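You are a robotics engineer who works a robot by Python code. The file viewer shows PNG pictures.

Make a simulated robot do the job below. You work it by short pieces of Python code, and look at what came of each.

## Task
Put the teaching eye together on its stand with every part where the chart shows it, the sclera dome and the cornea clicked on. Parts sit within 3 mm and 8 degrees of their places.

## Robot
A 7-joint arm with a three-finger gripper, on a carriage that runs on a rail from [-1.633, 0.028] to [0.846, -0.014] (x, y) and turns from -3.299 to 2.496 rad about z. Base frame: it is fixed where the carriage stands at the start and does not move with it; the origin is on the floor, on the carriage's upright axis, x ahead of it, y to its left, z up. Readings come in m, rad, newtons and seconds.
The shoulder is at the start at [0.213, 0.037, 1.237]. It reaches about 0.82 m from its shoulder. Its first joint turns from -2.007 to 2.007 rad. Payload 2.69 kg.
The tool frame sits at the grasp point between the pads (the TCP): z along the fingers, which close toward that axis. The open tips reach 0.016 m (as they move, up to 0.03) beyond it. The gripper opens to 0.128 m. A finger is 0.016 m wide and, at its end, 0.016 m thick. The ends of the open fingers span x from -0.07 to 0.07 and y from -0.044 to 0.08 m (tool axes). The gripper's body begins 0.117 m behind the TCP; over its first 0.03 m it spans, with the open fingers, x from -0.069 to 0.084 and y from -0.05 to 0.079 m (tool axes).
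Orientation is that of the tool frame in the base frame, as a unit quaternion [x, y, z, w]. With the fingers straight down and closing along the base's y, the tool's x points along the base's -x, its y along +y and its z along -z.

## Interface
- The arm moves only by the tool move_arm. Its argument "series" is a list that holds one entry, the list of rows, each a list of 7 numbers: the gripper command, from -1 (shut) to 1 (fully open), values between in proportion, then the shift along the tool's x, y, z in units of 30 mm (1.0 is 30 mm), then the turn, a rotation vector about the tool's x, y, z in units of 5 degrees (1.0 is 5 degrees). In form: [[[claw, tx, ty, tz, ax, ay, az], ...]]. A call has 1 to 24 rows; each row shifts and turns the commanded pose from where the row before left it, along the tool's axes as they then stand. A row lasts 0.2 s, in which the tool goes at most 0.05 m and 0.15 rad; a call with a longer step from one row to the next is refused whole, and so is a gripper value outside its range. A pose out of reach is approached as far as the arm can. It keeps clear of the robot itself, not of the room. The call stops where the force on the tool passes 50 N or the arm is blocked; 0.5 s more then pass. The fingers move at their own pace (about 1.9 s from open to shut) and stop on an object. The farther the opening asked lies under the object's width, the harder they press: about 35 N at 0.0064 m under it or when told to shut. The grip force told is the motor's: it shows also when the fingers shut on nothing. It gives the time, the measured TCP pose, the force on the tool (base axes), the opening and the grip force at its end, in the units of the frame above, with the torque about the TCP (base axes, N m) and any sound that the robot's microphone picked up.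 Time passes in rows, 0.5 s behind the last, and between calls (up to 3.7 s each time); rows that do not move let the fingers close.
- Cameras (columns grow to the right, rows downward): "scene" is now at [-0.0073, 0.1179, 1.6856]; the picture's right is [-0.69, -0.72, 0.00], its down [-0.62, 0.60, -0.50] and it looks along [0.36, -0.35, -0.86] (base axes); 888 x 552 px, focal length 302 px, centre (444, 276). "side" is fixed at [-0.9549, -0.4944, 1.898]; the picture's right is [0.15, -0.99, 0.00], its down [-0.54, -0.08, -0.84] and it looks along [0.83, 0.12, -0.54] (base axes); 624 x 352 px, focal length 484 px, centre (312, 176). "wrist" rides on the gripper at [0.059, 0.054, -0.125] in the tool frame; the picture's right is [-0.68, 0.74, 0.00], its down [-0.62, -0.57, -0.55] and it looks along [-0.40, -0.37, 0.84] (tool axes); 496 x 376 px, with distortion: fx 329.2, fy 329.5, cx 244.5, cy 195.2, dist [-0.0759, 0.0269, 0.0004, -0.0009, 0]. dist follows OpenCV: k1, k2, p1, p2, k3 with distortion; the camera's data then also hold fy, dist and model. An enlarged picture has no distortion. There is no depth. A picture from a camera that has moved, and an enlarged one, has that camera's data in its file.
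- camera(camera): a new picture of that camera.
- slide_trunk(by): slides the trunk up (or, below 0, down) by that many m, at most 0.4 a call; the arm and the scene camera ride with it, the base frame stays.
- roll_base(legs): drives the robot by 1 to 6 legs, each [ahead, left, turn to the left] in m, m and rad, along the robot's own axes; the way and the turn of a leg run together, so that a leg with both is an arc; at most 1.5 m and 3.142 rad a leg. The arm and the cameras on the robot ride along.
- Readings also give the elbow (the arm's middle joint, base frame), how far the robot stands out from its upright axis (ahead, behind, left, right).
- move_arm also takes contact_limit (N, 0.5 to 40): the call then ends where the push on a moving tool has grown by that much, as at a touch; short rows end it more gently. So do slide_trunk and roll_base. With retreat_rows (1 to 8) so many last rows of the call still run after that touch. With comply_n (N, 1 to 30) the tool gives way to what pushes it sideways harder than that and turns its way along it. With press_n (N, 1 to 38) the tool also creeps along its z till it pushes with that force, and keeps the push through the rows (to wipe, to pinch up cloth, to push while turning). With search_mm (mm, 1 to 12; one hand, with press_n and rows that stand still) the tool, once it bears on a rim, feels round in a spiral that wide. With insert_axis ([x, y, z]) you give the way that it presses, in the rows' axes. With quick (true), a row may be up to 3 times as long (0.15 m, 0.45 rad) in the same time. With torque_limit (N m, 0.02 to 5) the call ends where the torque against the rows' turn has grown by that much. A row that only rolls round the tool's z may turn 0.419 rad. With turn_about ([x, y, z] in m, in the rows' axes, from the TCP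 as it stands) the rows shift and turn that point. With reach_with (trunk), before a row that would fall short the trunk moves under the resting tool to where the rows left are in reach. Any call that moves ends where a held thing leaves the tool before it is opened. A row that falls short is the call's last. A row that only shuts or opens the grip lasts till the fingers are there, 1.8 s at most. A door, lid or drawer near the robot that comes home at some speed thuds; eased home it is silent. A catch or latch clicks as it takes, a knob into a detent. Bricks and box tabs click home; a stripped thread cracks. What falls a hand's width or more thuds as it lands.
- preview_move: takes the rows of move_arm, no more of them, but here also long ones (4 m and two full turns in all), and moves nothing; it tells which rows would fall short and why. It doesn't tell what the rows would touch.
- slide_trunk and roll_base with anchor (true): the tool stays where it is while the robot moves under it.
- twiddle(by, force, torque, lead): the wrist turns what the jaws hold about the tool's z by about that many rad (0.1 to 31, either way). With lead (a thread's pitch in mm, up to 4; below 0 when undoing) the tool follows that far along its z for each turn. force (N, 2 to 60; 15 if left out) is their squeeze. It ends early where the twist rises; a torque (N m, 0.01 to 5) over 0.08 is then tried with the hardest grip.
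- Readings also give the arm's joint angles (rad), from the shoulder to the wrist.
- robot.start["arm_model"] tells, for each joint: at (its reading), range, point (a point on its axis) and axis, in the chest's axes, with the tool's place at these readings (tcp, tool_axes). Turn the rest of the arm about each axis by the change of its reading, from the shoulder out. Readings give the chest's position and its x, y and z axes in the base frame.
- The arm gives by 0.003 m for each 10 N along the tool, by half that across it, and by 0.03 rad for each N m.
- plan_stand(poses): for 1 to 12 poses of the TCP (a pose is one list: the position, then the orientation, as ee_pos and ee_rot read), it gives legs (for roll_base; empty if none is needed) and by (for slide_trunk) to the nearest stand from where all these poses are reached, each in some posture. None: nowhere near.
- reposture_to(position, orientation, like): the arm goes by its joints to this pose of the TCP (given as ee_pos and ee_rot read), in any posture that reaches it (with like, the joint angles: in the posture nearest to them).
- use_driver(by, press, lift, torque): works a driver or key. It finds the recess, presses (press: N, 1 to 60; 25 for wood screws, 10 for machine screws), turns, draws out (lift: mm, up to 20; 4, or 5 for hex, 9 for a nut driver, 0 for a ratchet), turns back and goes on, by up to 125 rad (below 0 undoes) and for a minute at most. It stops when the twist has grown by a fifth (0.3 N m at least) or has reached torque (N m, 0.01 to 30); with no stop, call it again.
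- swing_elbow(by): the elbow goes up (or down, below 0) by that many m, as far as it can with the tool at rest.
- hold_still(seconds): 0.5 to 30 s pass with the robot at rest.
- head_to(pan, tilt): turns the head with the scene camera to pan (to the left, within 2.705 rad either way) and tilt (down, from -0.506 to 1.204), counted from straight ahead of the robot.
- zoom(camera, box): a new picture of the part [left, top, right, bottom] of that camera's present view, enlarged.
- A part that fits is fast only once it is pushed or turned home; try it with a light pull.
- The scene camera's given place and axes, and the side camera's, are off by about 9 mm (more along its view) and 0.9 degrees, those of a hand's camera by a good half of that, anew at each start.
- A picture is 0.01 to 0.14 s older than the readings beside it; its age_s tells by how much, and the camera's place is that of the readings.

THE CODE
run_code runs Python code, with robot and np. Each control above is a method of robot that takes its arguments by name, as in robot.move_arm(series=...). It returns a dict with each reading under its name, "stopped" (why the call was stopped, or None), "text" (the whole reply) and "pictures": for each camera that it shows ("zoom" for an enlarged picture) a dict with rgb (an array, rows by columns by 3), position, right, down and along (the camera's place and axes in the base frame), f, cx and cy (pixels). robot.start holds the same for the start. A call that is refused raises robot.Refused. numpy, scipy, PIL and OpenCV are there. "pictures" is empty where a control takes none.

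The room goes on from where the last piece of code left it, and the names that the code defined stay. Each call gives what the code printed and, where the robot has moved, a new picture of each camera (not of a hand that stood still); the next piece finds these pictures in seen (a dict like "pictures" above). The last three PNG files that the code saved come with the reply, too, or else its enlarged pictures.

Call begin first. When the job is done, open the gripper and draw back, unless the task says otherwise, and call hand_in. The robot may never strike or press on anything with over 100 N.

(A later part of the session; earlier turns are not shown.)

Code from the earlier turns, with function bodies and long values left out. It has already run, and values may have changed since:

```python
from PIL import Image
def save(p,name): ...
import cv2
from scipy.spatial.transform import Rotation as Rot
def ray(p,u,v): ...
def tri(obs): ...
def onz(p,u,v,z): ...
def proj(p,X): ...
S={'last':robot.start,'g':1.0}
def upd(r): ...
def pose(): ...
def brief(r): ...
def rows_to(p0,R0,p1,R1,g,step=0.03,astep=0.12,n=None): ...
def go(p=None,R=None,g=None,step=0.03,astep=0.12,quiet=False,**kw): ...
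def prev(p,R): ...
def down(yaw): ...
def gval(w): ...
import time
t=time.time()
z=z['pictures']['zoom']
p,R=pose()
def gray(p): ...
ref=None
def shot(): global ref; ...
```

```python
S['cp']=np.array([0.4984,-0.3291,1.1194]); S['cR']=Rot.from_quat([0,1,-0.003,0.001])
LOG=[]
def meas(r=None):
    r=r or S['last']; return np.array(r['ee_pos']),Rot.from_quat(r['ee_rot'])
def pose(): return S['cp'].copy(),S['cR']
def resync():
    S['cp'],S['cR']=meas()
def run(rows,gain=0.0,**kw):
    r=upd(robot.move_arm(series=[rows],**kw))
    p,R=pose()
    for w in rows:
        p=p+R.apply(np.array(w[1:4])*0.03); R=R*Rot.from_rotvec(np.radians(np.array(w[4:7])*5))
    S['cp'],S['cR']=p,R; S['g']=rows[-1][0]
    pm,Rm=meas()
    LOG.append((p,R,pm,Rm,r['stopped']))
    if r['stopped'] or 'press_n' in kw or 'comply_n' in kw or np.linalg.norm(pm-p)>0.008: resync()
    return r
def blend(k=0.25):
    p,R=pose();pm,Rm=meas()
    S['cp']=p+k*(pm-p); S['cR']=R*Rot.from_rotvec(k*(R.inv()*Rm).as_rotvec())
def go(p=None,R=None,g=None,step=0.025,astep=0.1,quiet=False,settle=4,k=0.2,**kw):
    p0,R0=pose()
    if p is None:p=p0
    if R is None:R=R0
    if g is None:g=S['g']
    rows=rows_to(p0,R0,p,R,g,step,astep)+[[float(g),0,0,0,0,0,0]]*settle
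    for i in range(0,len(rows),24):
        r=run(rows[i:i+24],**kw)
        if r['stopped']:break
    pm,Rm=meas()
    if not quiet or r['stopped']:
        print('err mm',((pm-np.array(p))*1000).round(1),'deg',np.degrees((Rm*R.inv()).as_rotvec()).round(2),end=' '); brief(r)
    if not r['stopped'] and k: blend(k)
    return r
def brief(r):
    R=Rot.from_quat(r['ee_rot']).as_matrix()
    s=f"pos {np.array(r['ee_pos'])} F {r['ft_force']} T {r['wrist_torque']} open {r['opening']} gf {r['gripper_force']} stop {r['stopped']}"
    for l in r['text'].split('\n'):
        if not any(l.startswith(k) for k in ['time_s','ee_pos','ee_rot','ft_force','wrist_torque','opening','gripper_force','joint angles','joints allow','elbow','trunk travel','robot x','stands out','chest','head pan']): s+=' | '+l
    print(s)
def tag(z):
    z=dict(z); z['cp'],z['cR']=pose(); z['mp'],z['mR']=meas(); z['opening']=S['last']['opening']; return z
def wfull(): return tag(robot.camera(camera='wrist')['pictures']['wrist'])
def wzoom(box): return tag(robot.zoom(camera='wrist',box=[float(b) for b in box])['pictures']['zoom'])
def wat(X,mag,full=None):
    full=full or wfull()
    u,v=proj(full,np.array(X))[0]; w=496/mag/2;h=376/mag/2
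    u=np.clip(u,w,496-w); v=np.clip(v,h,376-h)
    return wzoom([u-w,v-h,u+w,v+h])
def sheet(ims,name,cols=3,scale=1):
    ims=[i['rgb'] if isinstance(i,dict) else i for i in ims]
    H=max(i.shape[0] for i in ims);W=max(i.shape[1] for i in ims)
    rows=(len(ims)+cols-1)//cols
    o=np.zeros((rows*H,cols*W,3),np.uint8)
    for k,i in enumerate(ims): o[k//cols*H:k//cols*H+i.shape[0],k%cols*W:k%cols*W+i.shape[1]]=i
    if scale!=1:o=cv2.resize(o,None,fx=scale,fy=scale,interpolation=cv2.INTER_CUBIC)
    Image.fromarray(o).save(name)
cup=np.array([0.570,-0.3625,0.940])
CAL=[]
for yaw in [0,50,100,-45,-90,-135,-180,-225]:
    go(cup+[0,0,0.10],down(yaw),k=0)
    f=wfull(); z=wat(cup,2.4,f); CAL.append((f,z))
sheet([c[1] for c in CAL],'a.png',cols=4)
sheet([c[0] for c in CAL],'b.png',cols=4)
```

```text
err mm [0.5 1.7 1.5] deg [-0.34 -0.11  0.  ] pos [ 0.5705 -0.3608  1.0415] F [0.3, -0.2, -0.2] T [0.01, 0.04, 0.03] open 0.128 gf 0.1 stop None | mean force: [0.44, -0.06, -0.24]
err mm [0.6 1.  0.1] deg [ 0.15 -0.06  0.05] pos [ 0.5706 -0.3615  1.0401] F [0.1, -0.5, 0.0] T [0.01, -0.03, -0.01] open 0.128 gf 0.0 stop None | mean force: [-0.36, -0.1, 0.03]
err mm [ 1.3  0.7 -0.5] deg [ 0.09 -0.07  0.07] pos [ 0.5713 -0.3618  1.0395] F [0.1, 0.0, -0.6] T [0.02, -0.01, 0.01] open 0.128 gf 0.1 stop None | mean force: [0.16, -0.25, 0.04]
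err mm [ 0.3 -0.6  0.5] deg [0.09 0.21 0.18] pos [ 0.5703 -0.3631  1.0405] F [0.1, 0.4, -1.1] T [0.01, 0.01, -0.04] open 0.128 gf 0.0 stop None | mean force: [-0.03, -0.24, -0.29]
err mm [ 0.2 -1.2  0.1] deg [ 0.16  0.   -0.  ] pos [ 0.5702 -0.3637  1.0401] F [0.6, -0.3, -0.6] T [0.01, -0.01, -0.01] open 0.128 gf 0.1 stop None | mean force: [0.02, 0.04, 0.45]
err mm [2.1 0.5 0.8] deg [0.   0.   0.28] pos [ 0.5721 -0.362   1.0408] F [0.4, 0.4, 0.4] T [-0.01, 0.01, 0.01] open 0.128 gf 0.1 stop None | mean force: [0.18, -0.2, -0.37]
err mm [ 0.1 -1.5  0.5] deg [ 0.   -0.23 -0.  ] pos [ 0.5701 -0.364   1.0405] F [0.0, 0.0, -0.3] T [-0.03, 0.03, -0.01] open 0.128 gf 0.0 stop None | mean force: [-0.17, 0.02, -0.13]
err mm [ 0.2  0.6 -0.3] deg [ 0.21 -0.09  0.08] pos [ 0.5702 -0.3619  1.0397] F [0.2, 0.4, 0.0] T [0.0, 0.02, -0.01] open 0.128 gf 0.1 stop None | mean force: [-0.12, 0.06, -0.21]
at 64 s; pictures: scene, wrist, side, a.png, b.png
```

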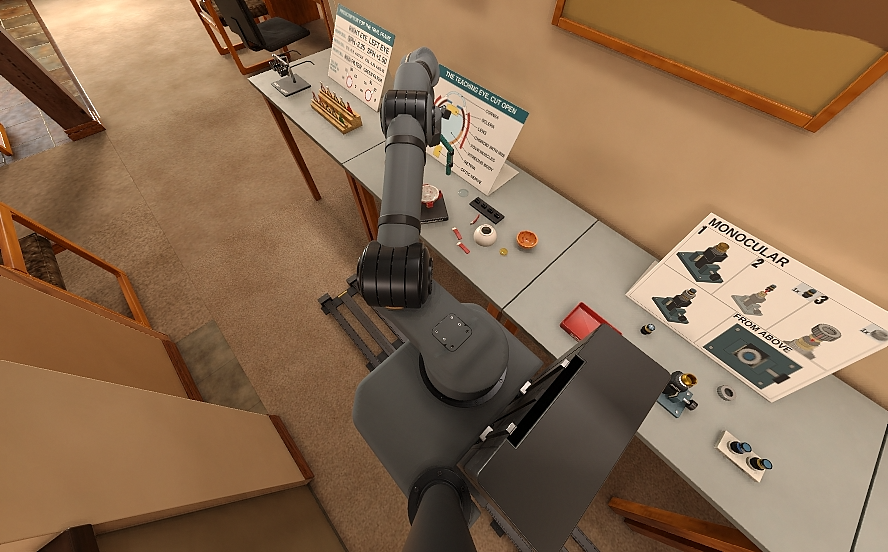

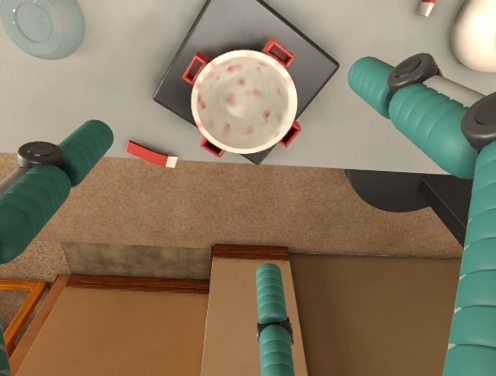

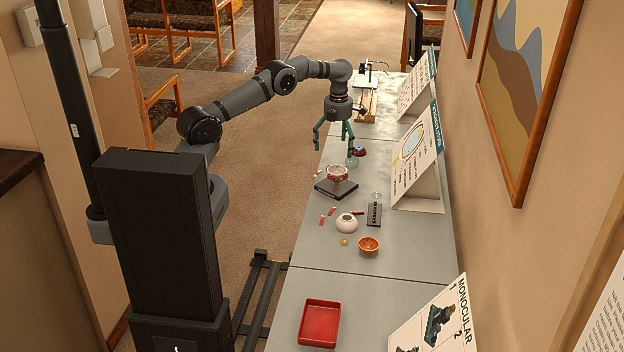

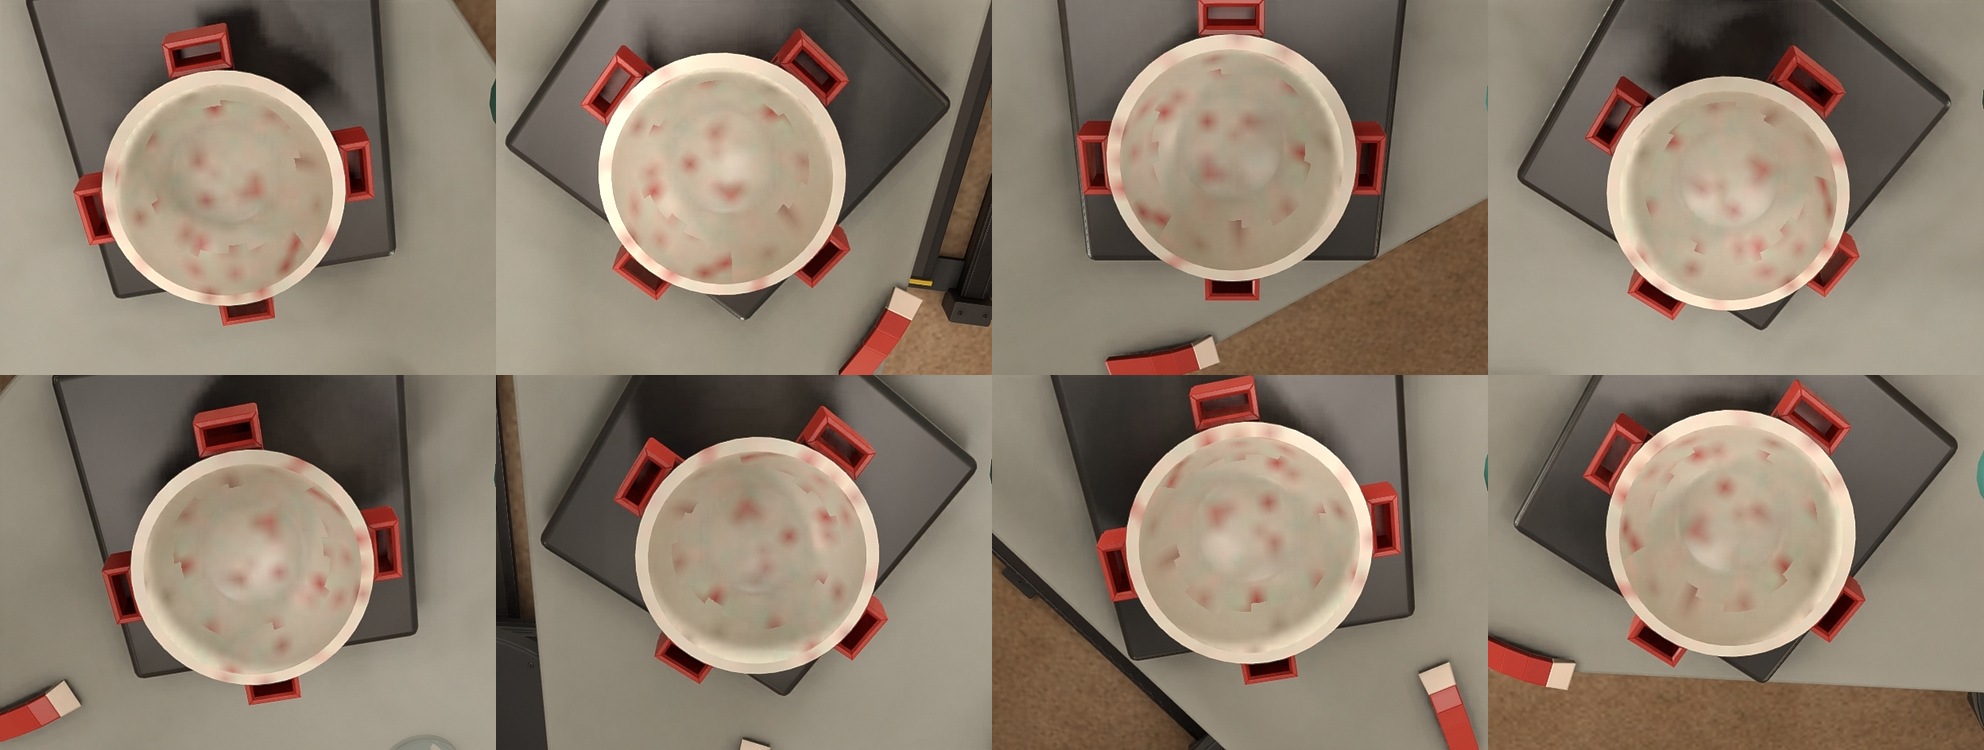

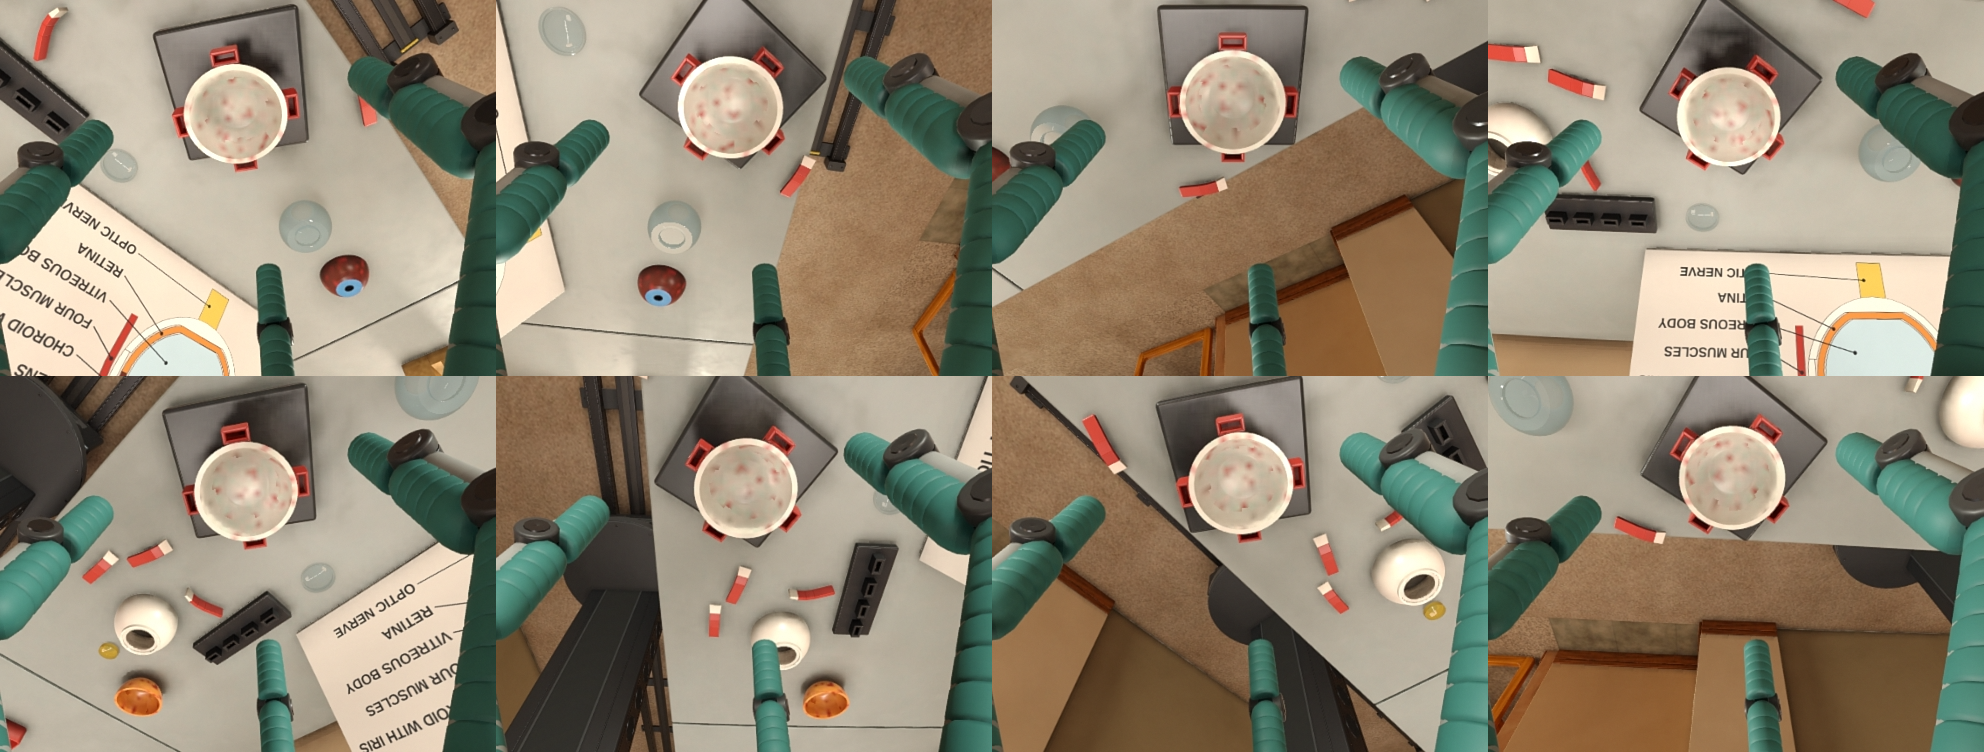

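```python
def tilt(ax,deg,R): return Rot.from_rotvec(np.radians(deg)*np.array(ax,float)/np.linalg.norm(ax))*R
views=[(down(-180),0.06),(down(-180),0.18),(tilt([1,0,0],-30,down(-150)),0.10),(tilt([0,1,0],-30,down(-120)),0.10),(down(-90),0.05),(tilt([0,1,0],20,down(-60)),0.10),(tilt([1,0,0],-30,down(-30)),0.10),(tilt([0,1,0],-30,down(0)),0.12),(down(0),0.05),(down(0),0.18)]
for R,d in views:
    p=cup-R.apply([0,0,d])
    t=prev(p,R)
    if 'every row' not in t: print(t); continue
    go(p,R,k=0)
    f=wfull(); z=wat(cup,2.0 if d<0.08 else 2.4,f); CAL.append((f,z))
sheet([c[1] for c in CAL[8:]],'a.png',cols=4)
```

```text
err mm [ 2.7  0.9 -1. ] deg [ 0.   -0.11  0.11] pos [ 0.5727 -0.3616  0.999 ] F [-0.1, -0.3, 0.0] T [0.01, 0.01, 0.01] open 0.128 gf 0.0 stop None | mean force: [0.05, 0.03, -0.15]
err mm [1.2 1.1 1.9] deg [ 0.  0. -0.] pos [ 0.5712 -0.3614  1.1219] F [-0.1, -0.5, 0.1] T [0.0, 0.0, -0.01] open 0.128 gf 0.1 stop None | mean force: [0.08, -0.01, 0.24]
err mm [ 0.   0.7 -0.6] deg [ 0.14 -0.05  0.13] pos [ 0.57   -0.3118  1.026 ] F [-0.1, -1.3, 0.9] T [-0.03, 0.0, -0.01] open 0.128 gf 0.1 stop None | mean force: [-0.15, 0.11, -0.17]
err mm [ 1.5  2.3 -0. ] deg [ 0.23 -0.11  0.1 ] pos [ 0.5215 -0.3602  1.0266] F [0.2, -1.1, 0.1] T [0.01, -0.01, 0.02] open 0.128 gf 0.0 stop None | mean force: [0.3, 0.02, -0.1]
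err mm [-0.5  0.5  0.7] deg [ 0.08 -0.08 -0.  ] pos [ 0.5695 -0.362   0.9907] F [-0.2, 1.2, -0.1] T [-0.06, 0.02, -0.01] open 0.128 gf 0.0 stop None | mean force: [-0.07, -0.36, 0.11]
would fall short: row 3, 4, 5 (row 3: the arm is stretched; short by 0.007 m and 0.087 rad; no clear posture reaches the last pose from here; it does with the tool turned by [-0.122, -0.506, 0.052] rad about the base axes; with reach_with the robot looks for a place from which the rows are in reach)
err mm [0.6 1.2 0.5] deg [ 0.06 -0.27 -0.04] pos [ 0.5706 -0.3113  1.0271] F [-0.1, -0.6, -0.2] T [0.0, 0.01, 0.0] open 0.128 gf 0.0 stop None | mean force: [-0.08, -0.21, 0.14]
err mm [-0.8 -2.   0.4] deg [0.11 0.09 0.03] pos [ 0.5092 -0.3645  1.0443] F [0.0, 0.4, 0.2] T [-0.01, 0.05, 0.0] open 0.128 gf 0.1 stop None | mean force: [0.38, -0.07, 0.27]
err mm [ 0.   1.5 -2. ] deg [ 0.34 -0.23 -0.11] pos [ 0.57  -0.361  0.988] F [0.3, 0.5, -0.3] T [0.0, -0.03, -0.01] open 0.128 gf 0.1 stop None | mean force: [0.45, -0.51, 0.03]
err mm [ 0.9 -1.3  2. ] deg [ 0.34 -0.23 -0.11] pos [ 0.5709 -0.3638  1.122 ] F [0.3, 0.8, 0.3] T [0.0, -0.02, -0.02] open 0.128 gf 0.0 stop None | mean force: [-0.07, -0.3, 0.62]
at 87 s; pictures: scene, wrist, side, a.png
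```

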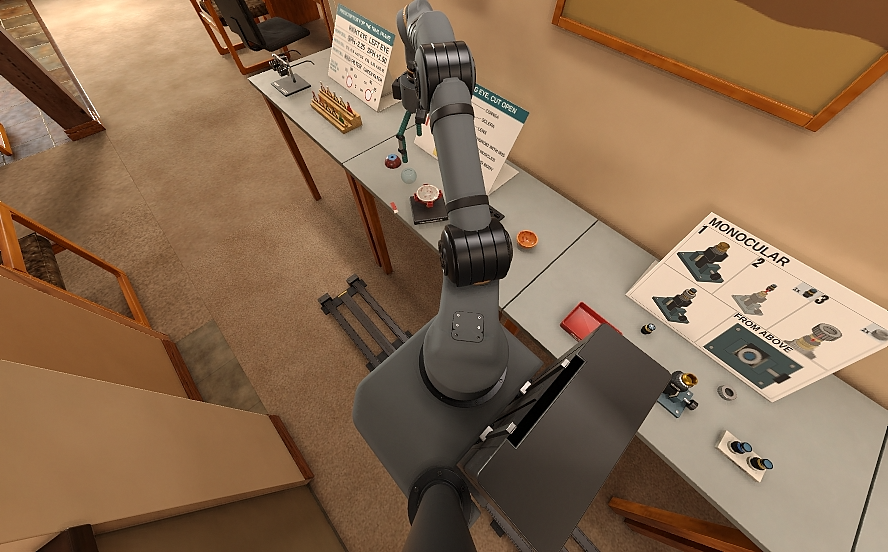

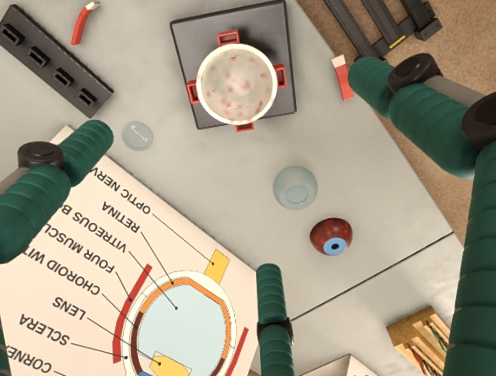

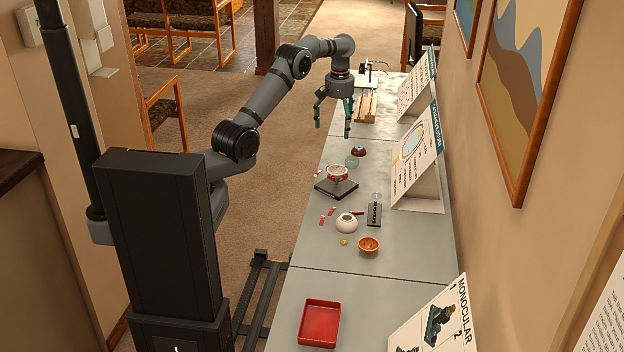

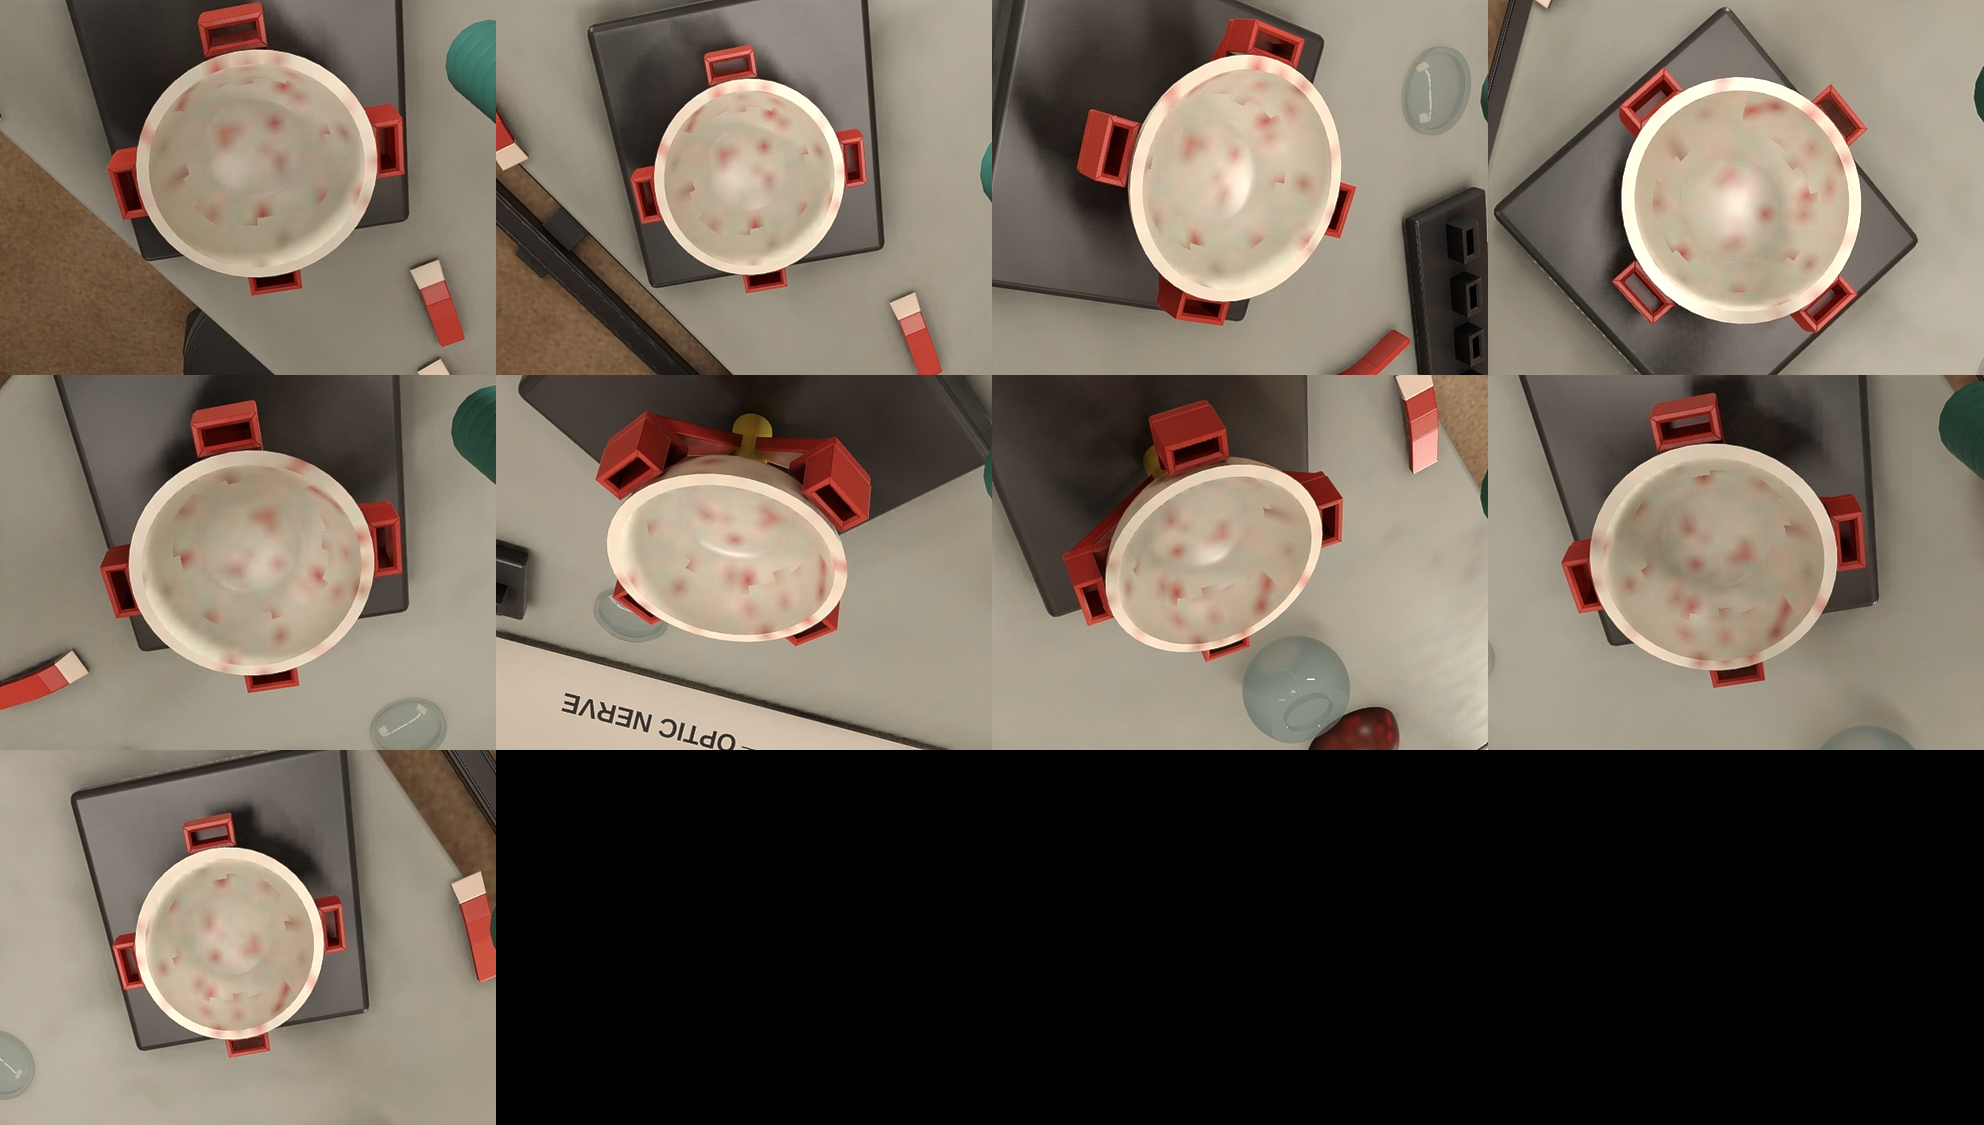

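```python
from scipy.optimize import least_squares
from scipy.ndimage import map_coordinates, gaussian_filter
def edge_refine(img,pts,nrm,L=5,sign=0,minmag=3):
    # img float HxW ; returns subpixel edge pts
    s=np.arange(-L,L+0.01,0.25)
    P=pts[:,None,:]+s[None,:,None]*nrm[:,None,:]
    if img.ndim==2:
        v=map_coordinates(gaussian_filter(img,0.8),[P[...,1],P[...,0]],order=1,mode='nearest')
        d=np.gradient(v,0.25,axis=1); d=np.abs(d) if sign==0 else d*sign
    else:
        d=0
        for c in range(3):
            v=map_coordinates(gaussian_filter(img[...,c].astype(float),0.8),[P[...,1],P[...,0]],order=1,mode='nearest')
            d=d+np.gradient(v,0.25,axis=1)**2
        d=np.sqrt(d/3)
    d=gaussian_filter(d,(0,2))
    i=d.argmax(1); m=d.max(1)
    out=pts+s[i][:,None]*nrm
    ok=(m>minmag)&(i>1)&(i<len(s)-2)&(out[:,0]>2)&(out[:,1]>2)&(out[:,0]<img.shape[1]-3)&(out[:,1]<img.shape[0]-3)
    return out,ok
def rimpts(z):
    im=z['rgb'].astype(np.float32)
    m=((im[...,0]>205)&(im[...,1]>150)).astype(np.uint8)
    m=cv2.morphologyEx(m,cv2.MORPH_CLOSE,np.ones((5,5)))
    n,lab,st,ce=cv2.connectedComponentsWithStats(m)
    best=max(range(1,n),key=lambda k: min(st[k,2],st[k,3])-np.hypot(st[k,0]+st[k,2]/2-248,st[k,1]+st[k,3]/2-188))
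    h=cv2.convexHull(np.argwhere(lab==best)[:,::-1].astype(np.int32))
    (cx,cy),(a,b),an=cv2.fitEllipse(h)
    t=np.linspace(0,2*np.pi,120,endpoint=False);c,s=np.cos(np.radians(an)),np.sin(np.radians(an))
    M=np.array([[c,-s],[s,c]])
    pts=np.stack([a/2*np.cos(t),b/2*np.sin(t)],1)@M.T+[cx,cy]
    nr=np.stack([np.cos(t)/a,np.sin(t)/b],1)@M.T;nr/=np.linalg.norm(nr,axis=1)[:,None]
    o,ok=edge_refine(im[...,1],pts,nr,4,-1,5)
    return o[ok]
RP=[rimpts(c[1]) for c in CAL]
ims=[]
for c,p in zip(CAL,RP):
    im=c[1]['rgb'].copy()
    for u,v in p: cv2.circle(im,(int(round(u)),int(round(v))),1,(0,0,255),-1)
    ims.append(im)
sheet(ims,'a.png',cols=6,scale=0.66)
# nominal mount
offs=np.array([c[1]['mR'].inv().apply(c[1]['position']-c[1]['mp']) for c in CAL]); print(offs.mean(0),offs.std(0))
offs=np.array([c[1]['cR'].inv().apply(c[1]['position']-c[1]['cp']) for c in CAL]); print(offs.mean(0),offs.std(0))
def camR(z): return Rot.from_matrix(np.stack([z['right'],z['down'],z['along']],1))
Rs=Rot.concatenate([c[1]['mR'].inv()*camR(c[1]) for c in CAL]); RN=Rs.mean(); print(RN.as_matrix().T,(RN.inv()*Rs).as_rotvec().std(0))
TN=np.array([c[1]['mR'].inv().apply(c[1]['position']-c[1]['mp']) for c in CAL]).mean(0)
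def toolpose(z,mode):
    Rc=camR(z)*RN.inv(); pc=z['position']-Rc.apply(TN)
    if mode=='cam': return pc,Rc
    if mode=='meas': return z['mp'],z['mR']
    if mode=='cmd': return z['cp'],z['cR']
    w=mode
    return (w[0]*pc+w[1]*z['mp']+w[2]*z['cp']), Rot.concatenate([Rc,z['mR'],z['cR']]).mean(weights=w)
def fix(z,he,mode):
    p,R=toolpose(z,mode); M=(R*RN*Rot.from_rotvec(he[3:6])).as_matrix()
    o=dict(z); o['position']=p+R.apply(TN+he[:3]); o['right'],o['down'],o['along']=M.T; return o
def planepts(z,uv,zz):
    d=np.outer((uv[:,0]-z['cx'])/z['f'],z['right'])+np.outer((uv[:,1]-z['cy'])/z['f'],z['down'])+z['along']
    return z['position']+d*((zz-z['position'][2])/d[:,2])[:,None]
for mode in ['cam','meas','cmd',(1/3,1/3,1/3),(0,.5,.5),(.5,0,.5)]:
    def res(x):
        out=[]
        for c,p in zip(CAL,RP):
            P=planepts(fix(c[1],x[:6],mode),p,x[8]); out.append((np.linalg.norm(P[:,:2]-x[6:8],axis=1)-x[9])*1000)
        return np.concatenate(out+[x[:3]/0.005*2,x[3:6]/0.009*2])
    s=least_squares(res,np.r_[np.zeros(6),cup,0.035],loss='soft_l1',f_scale=1,x_scale=0.001)
    print(mode,s.x,np.sqrt(np.mean(s.fun**2)))
```

```text
[ 0.0594  0.0541 -0.125 ] [0.0008 0.0009 0.0007]
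[ 0.0597  0.0539 -0.1253] [0.0009 0.0007 0.001 ]
[[-0.6765  0.7364  0.0001]
 [-0.6155 -0.5654 -0.5491]
 [-0.4043 -0.3715  0.8358]] [0.0017 0.0011 0.0011]
cam [ 0.0005  0.0015 -0.0045  0.0007  0.0043  0.0032  0.569  -0.3682  0.9365  0.0381] 0.6258747251545096
meas [ 0.0003  0.0026 -0.0051 -0.0008  0.0003  0.004   0.5694 -0.3679  0.9367  0.0383] 0.6004420332718281
cmd [-0.0001  0.0021 -0.0005 -0.0066 -0.0015  0.009   0.5685 -0.368   0.9378  0.0374] 0.65314638258597
(0.3333333333333333, 0.3333333333333333, 0.3333333333333333) [ 0.0001  0.0022 -0.0032 -0.0022 -0.0005  0.0075  0.5689 -0.368   0.9369  0.0379] 0.37453456144705893
(0, 0.5, 0.5) [-0.0001  0.0025 -0.0025 -0.0035 -0.0023  0.0086  0.5689 -0.368   0.9371  0.0378] 0.38775264386331393
(0.5, 0, 0.5) [ 0.0002  0.002  -0.0027 -0.0032  0.0007  0.0072  0.5687 -0.3681  0.9371  0.0378] 0.49944270421067244
at 87 s; pictures: a.png
```

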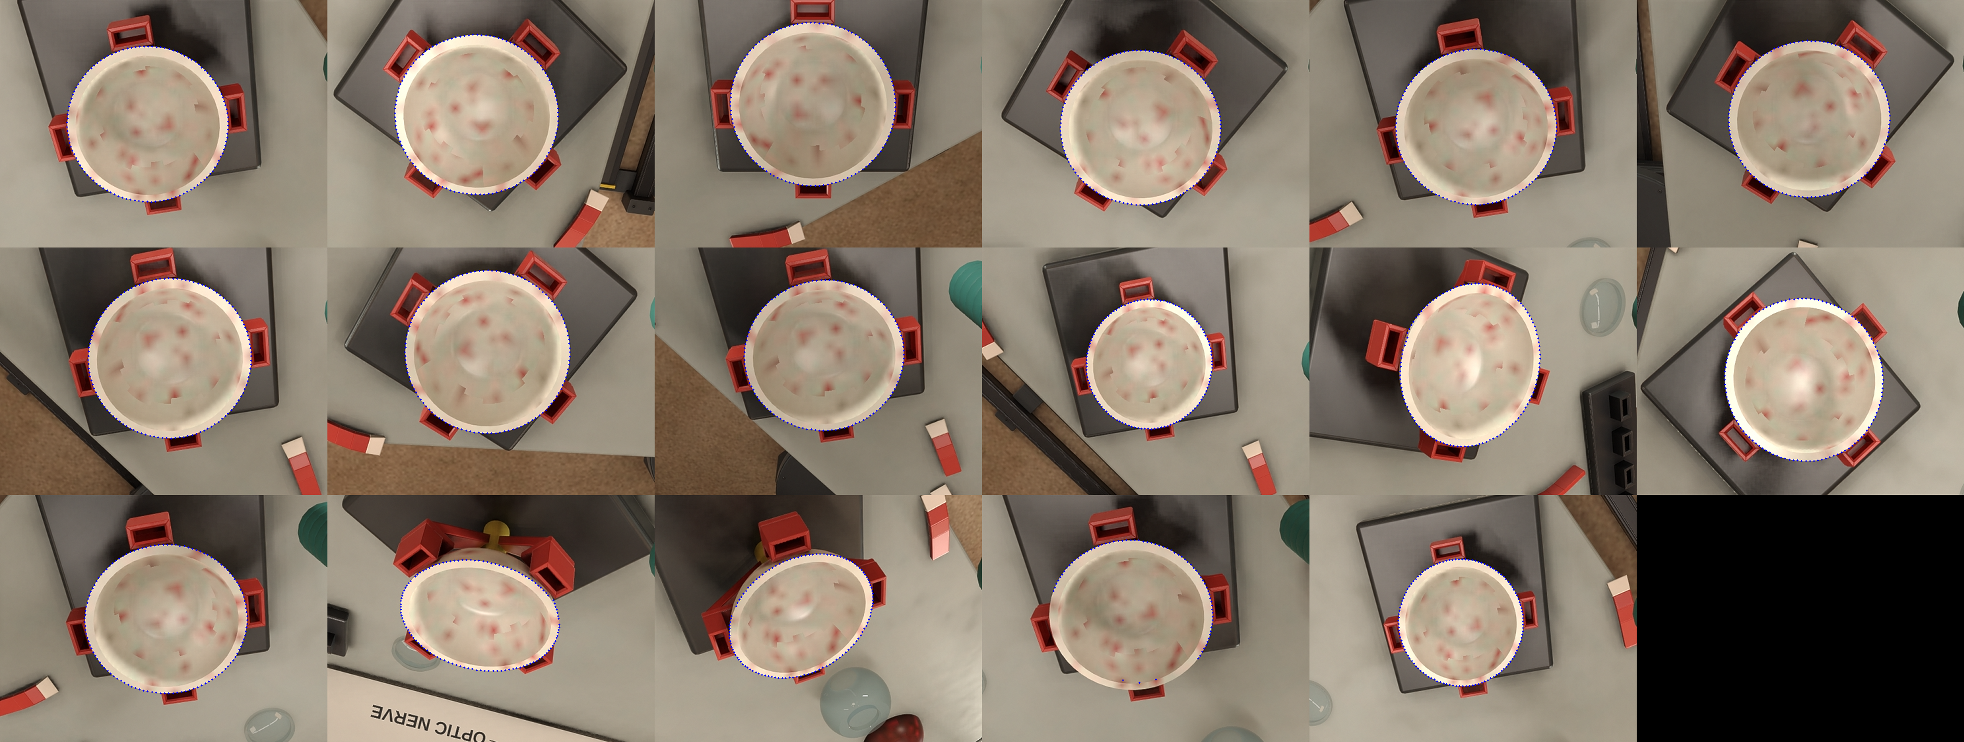

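```python
MODE=(1/3,1/3,1/3); HE=np.array([0.0001,0.0022,-0.0032,-0.0022,-0.0005,0.0075])
def F(z): return fix(z,HE,MODE)
cup=np.array([0.5689,-0.3680,0.937])
sc=robot.start['pictures']['scene']; sd=robot.start['pictures']['side']
for n,a,b in [('BR',(488,194),(390,208)),('TR',(529,113),(444,150)),('TL',(439,64),(435,98)),('BL',(414,143),(394,141)),('foot',(520,172),(444,213))]:
    print(n,tri([(sc,*a),(sd,*b)]))
P0={'ret':[0.238,-0.506,0.879],'lens':[0.266,-0.425,0.855],'scl':[0.349,-0.426,0.885],'cor':[0.545,-0.521,0.854],'vit':[0.729,-0.413,0.88],'cho':[0.854,-0.434,0.875],'m1':[0.663,-0.283,0.855],'m2':[0.426,-0.367,0.853],'m3':[0.370,-0.340,0.853],'m4':[0.422,-0.456,0.855],'rack':[0.42,-0.53,0.865]}
V={k:[] for k in P0}
def look(names,mags):
    f=wfull(); out=[]
    for n,m in zip(names,mags):
        u,v=proj(f,np.array(P0[n]))[0]
        if 20<u<476 and 20<v<356:
            z=wat(P0[n],m,f); V[n].append(z); out.append(z)
    return out
ims=[]
for p,yaw in [([0.30,-0.43,1.0],-90),([0.29,-0.45,1.0],-180),([0.27,-0.45,1.0],0)]:
    t=prev(p,down(yaw)); print(t)
    go(p,down(yaw))
    ims+=look(['ret','lens','scl'],[2.8,5,2.6])
sheet(ims,'a.png',cols=3)
```

```text
BR (array([ 0.4699, -0.5685,  0.8639]), [0.0075, 0.0075])
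TR (array([ 0.4727, -0.7198,  1.1122]), [0.0042, 0.0042])
TL (array([ 0.8831, -0.7152,  1.1173]), [0.0042, 0.0042])
BL (array([ 0.881 , -0.5655,  0.8919]), [0.0152, 0.0152])
foot (array([ 0.4683, -0.7561,  0.8598]), [0.0034, 0.0034])
every row is in reach
err mm [-0.6  1.6  0.3] deg [0.16 0.   0.16] pos [ 0.2994 -0.4284  1.0003] F [0.1, 0.1, -0.8] T [0.02, 0.02, -0.01] open 0.128 gf 0.0 stop None | mean force: [-0.04, 0.15, 0.03]
every row is in reach
err mm [ 1.6 -0.1 -0.1] deg [0.23 0.   0.23] pos [ 0.2916 -0.4501  0.9999] F [-0.5, 0.0, 0.4] T [-0.01, 0.01, 0.02] open 0.128 gf 0.0 stop None | mean force: [-0.13, 0.01, 0.01]
every row is in reach
err mm [ 0.8 -1.3  0.7] deg [ 0.11 -0.11 -0.34] pos [ 0.2708 -0.4513  1.0007] F [-0.1, -0.3, 0.0] T [0.01, 0.02, -0.02] open 0.128 gf 0.1 stop None | mean force: [-0.31, -0.03, 0.04]
at 103 s; pictures: scene, wrist, side, a.png
```

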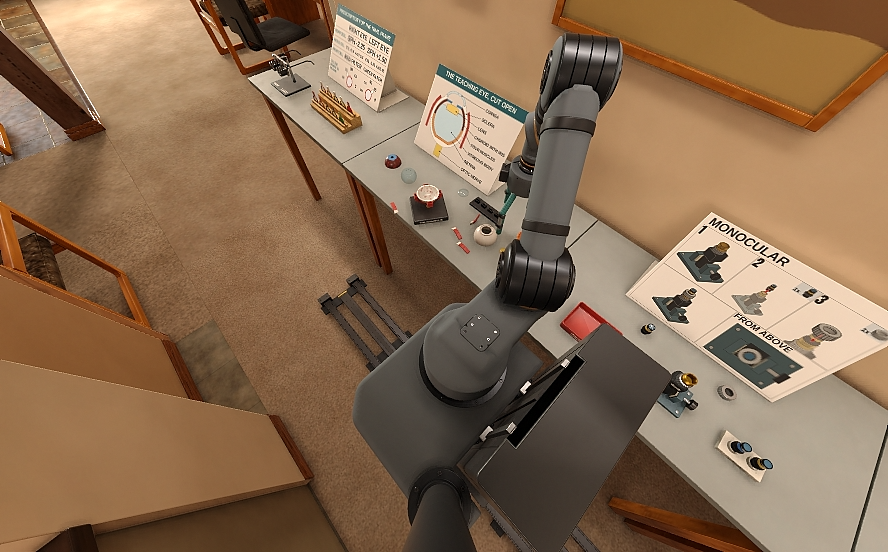

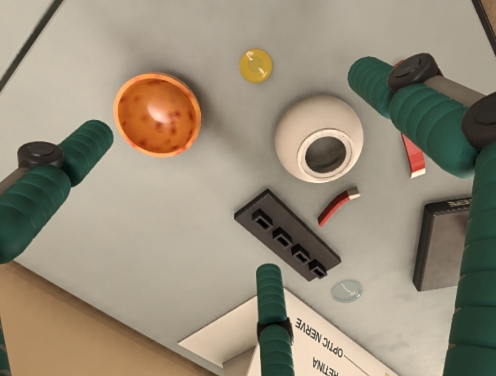

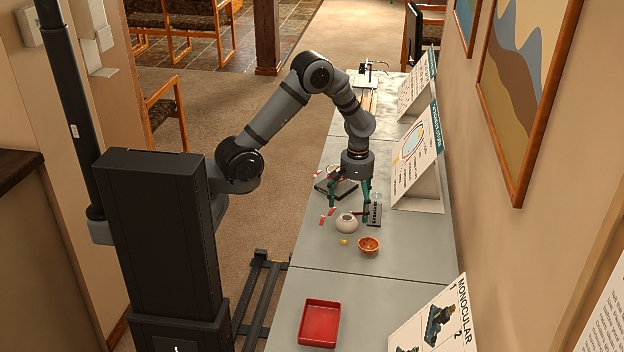

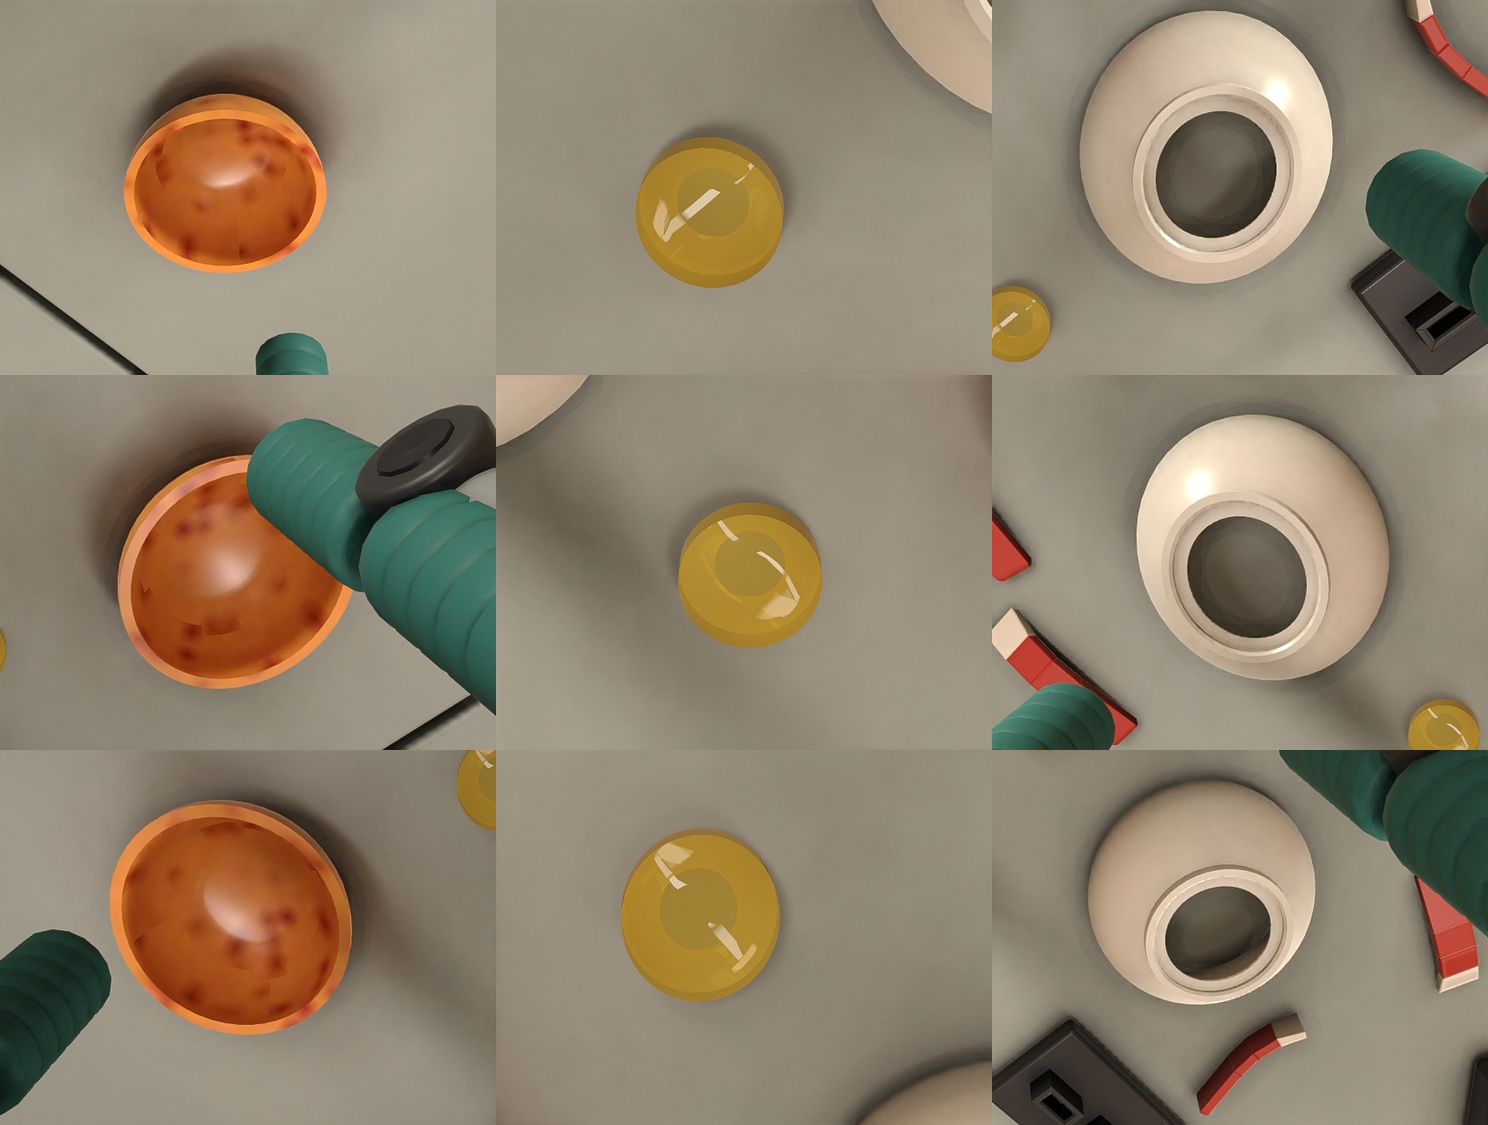

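```python
za=dict(position=np.zeros(3),right=np.array([1.,0,0]),down=np.array([0,1.,0]),along=np.array([0,0,1.]),f=1111.0,cx=329.9,cy=813.3)
c=[ray(za,*uv)[1] for uv in [(313,31),(645,212),(489,518),(220,327)]]
# parallelogram: a*TL + c*BR = b*TR + d*BL
A=np.stack([c[0],-c[1],c[2],-c[3]],1); w=np.linalg.svd(A)[2][-1]; w=w/w[0]
Q=[ci*wi for ci,wi in zip(c,w)]
ex=Q[1]-Q[0]; ey=Q[3]-Q[0]; print(np.linalg.norm(ex),np.linalg.norm(ey),np.degrees(np.arccos(ex@ey/np.linalg.norm(ex)/np.linalg.norm(ey))))
zc=robot.zoom(camera='scene',box=[410,78,500,158])['pictures']['zoom']
W=np.linalg.norm(ex); 
N=1300
uu,vv=np.meshgrid(np.linspace(0.02,0.58,N),np.linspace(0.1,0.1+0.56*np.linalg.norm(ex)/np.linalg.norm(ey),N))
X=Q[0]+uu[...,None]*ex+vv[...,None]*ey
mx=(X[...,0]/X[...,2]*zc['f']+zc['cx']).astype(np.float32); my=(X[...,1]/X[...,2]*zc['f']+zc['cy']).astype(np.float32)
ch=cv2.remap(zc['rgb'],mx,my,cv2.INTER_CUBIC); Image.fromarray(ch).save('a.png')
```

```text
0.3063728996093632 0.22203345326307858 90.32991845876786
at 103 s; pictures: a.png
```

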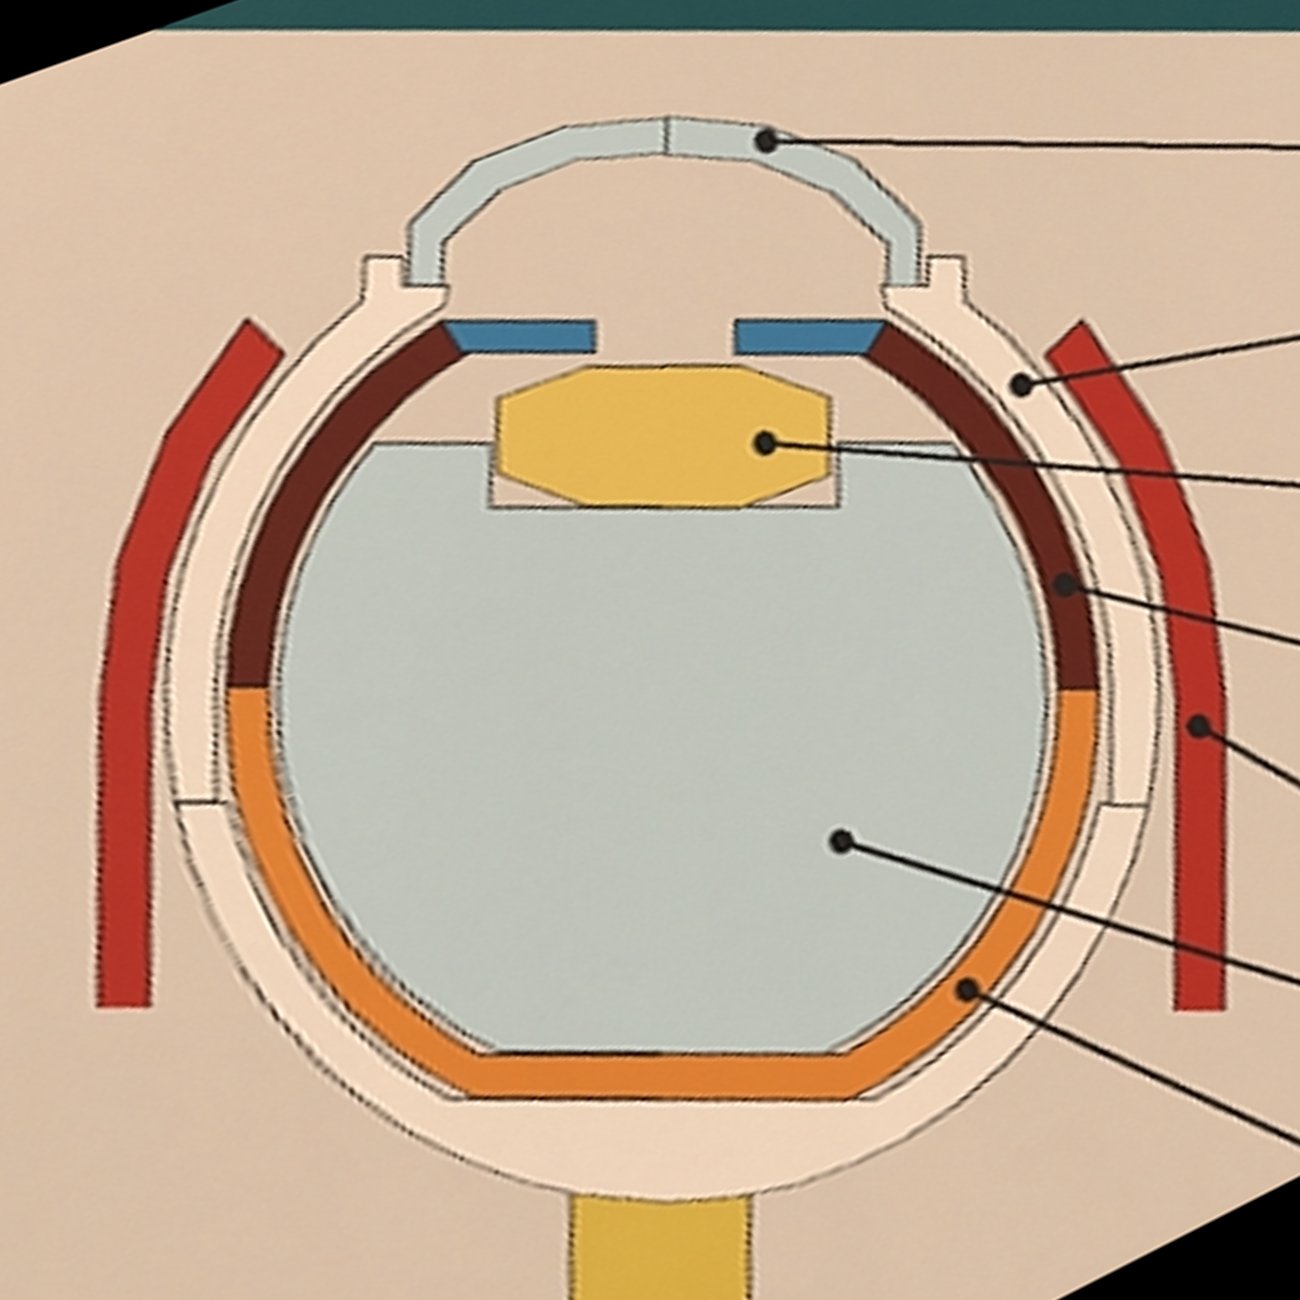

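```python
def grip(w,n=1,quiet=False,**kw):
    g=gval(w) if w>0 else -1.0
    r=run([[g,0,0,0,0,0,0]]*(n+2),**kw)
    if not quiet: brief(r)
    return r
def camzoom(cam,X,mag):
    f=robot.camera(camera=cam)['pictures'][cam]; H,W=f['rgb'].shape[:2]
    u,v=proj(f,np.array(X))[0]; w=W/mag/2;h=H/mag/2
    u=np.clip(u,w,W-w); v=np.clip(v,h,H-h)
    return robot.zoom(camera=cam,box=[float(u-w),float(v-h),float(u+w),float(v+h)])['pictures']['zoom']
Rh=Rot.from_matrix(np.array([[0,0,-1],[1,0,0],[0,-1,0]]).T*1.0)
go([0.25,-0.42,1.08],down(0))
G={}
for w in [0.128,0.09,0.068,0.04,0.026,0.012,0]:
    grip(w,3)
    G[w]=(camzoom('side',[0.25,-0.42,1.12],5.5),wfull())
sheet([G[w][0] for w in G],'a.png',cols=3)
sheet([G[w][1] for w in G],'b.png',cols=4)
```

```text
err mm [ 0.3 -0.4  1.1] deg [ 0.11  0.   -0.34] pos [ 0.2503 -0.4204  1.0811] F [-0.4, -0.2, 0.3] T [0.0, -0.03, -0.02] open 0.128 gf 0.1 stop None | mean force: [-0.45, 0.39, 0.73]
pos [ 0.2501 -0.4201  1.0812] F [-0.1, 0.6, 0.3] T [-0.02, 0.01, 0.0] open 0.128 gf 0.2 stop None | mean force: [-0.01, -0.25, 0.03]
pos [ 0.2501 -0.4201  1.0812] F [-1.1, -0.4, 0.2] T [0.0, 0.02, -0.01] open 0.09 gf 0.1 stop None | mean force: [-0.06, 0.08, -0.06]
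pos [ 0.2501 -0.4201  1.0812] F [-0.2, 0.3, 1.4] T [0.0, -0.03, -0.01] open 0.0681 gf 0.0 stop None | mean force: [0.08, -0.02, 0.25]
pos [ 0.2501 -0.4201  1.0812] F [-0.2, -0.4, -0.7] T [-0.01, 0.03, -0.03] open 0.04 gf 0.1 stop None | mean force: [0.04, -0.01, 0.05]
pos [ 0.2501 -0.4201  1.0812] F [-0.2, -0.3, 0.9] T [0.0, 0.01, 0.0] open 0.026 gf 0.2 stop None | mean force: [0.09, -0.06, -0.06]
pos [ 0.2501 -0.4201  1.0812] F [-0.6, -0.7, 0.1] T [-0.02, 0.03, -0.04] open 0.0116 gf 0.1 stop None | mean force: [-0.15, -0.02, 0.06]
pos [ 0.2501 -0.4201  1.0812] F [0.3, 0.5, -0.4] T [0.0, -0.03, -0.02] open 0.0024 gf 34.5 stop None | mean force: [0.09, -0.18, -0.2]
at 115 s; pictures: scene, wrist, side, a.png, b.png
```

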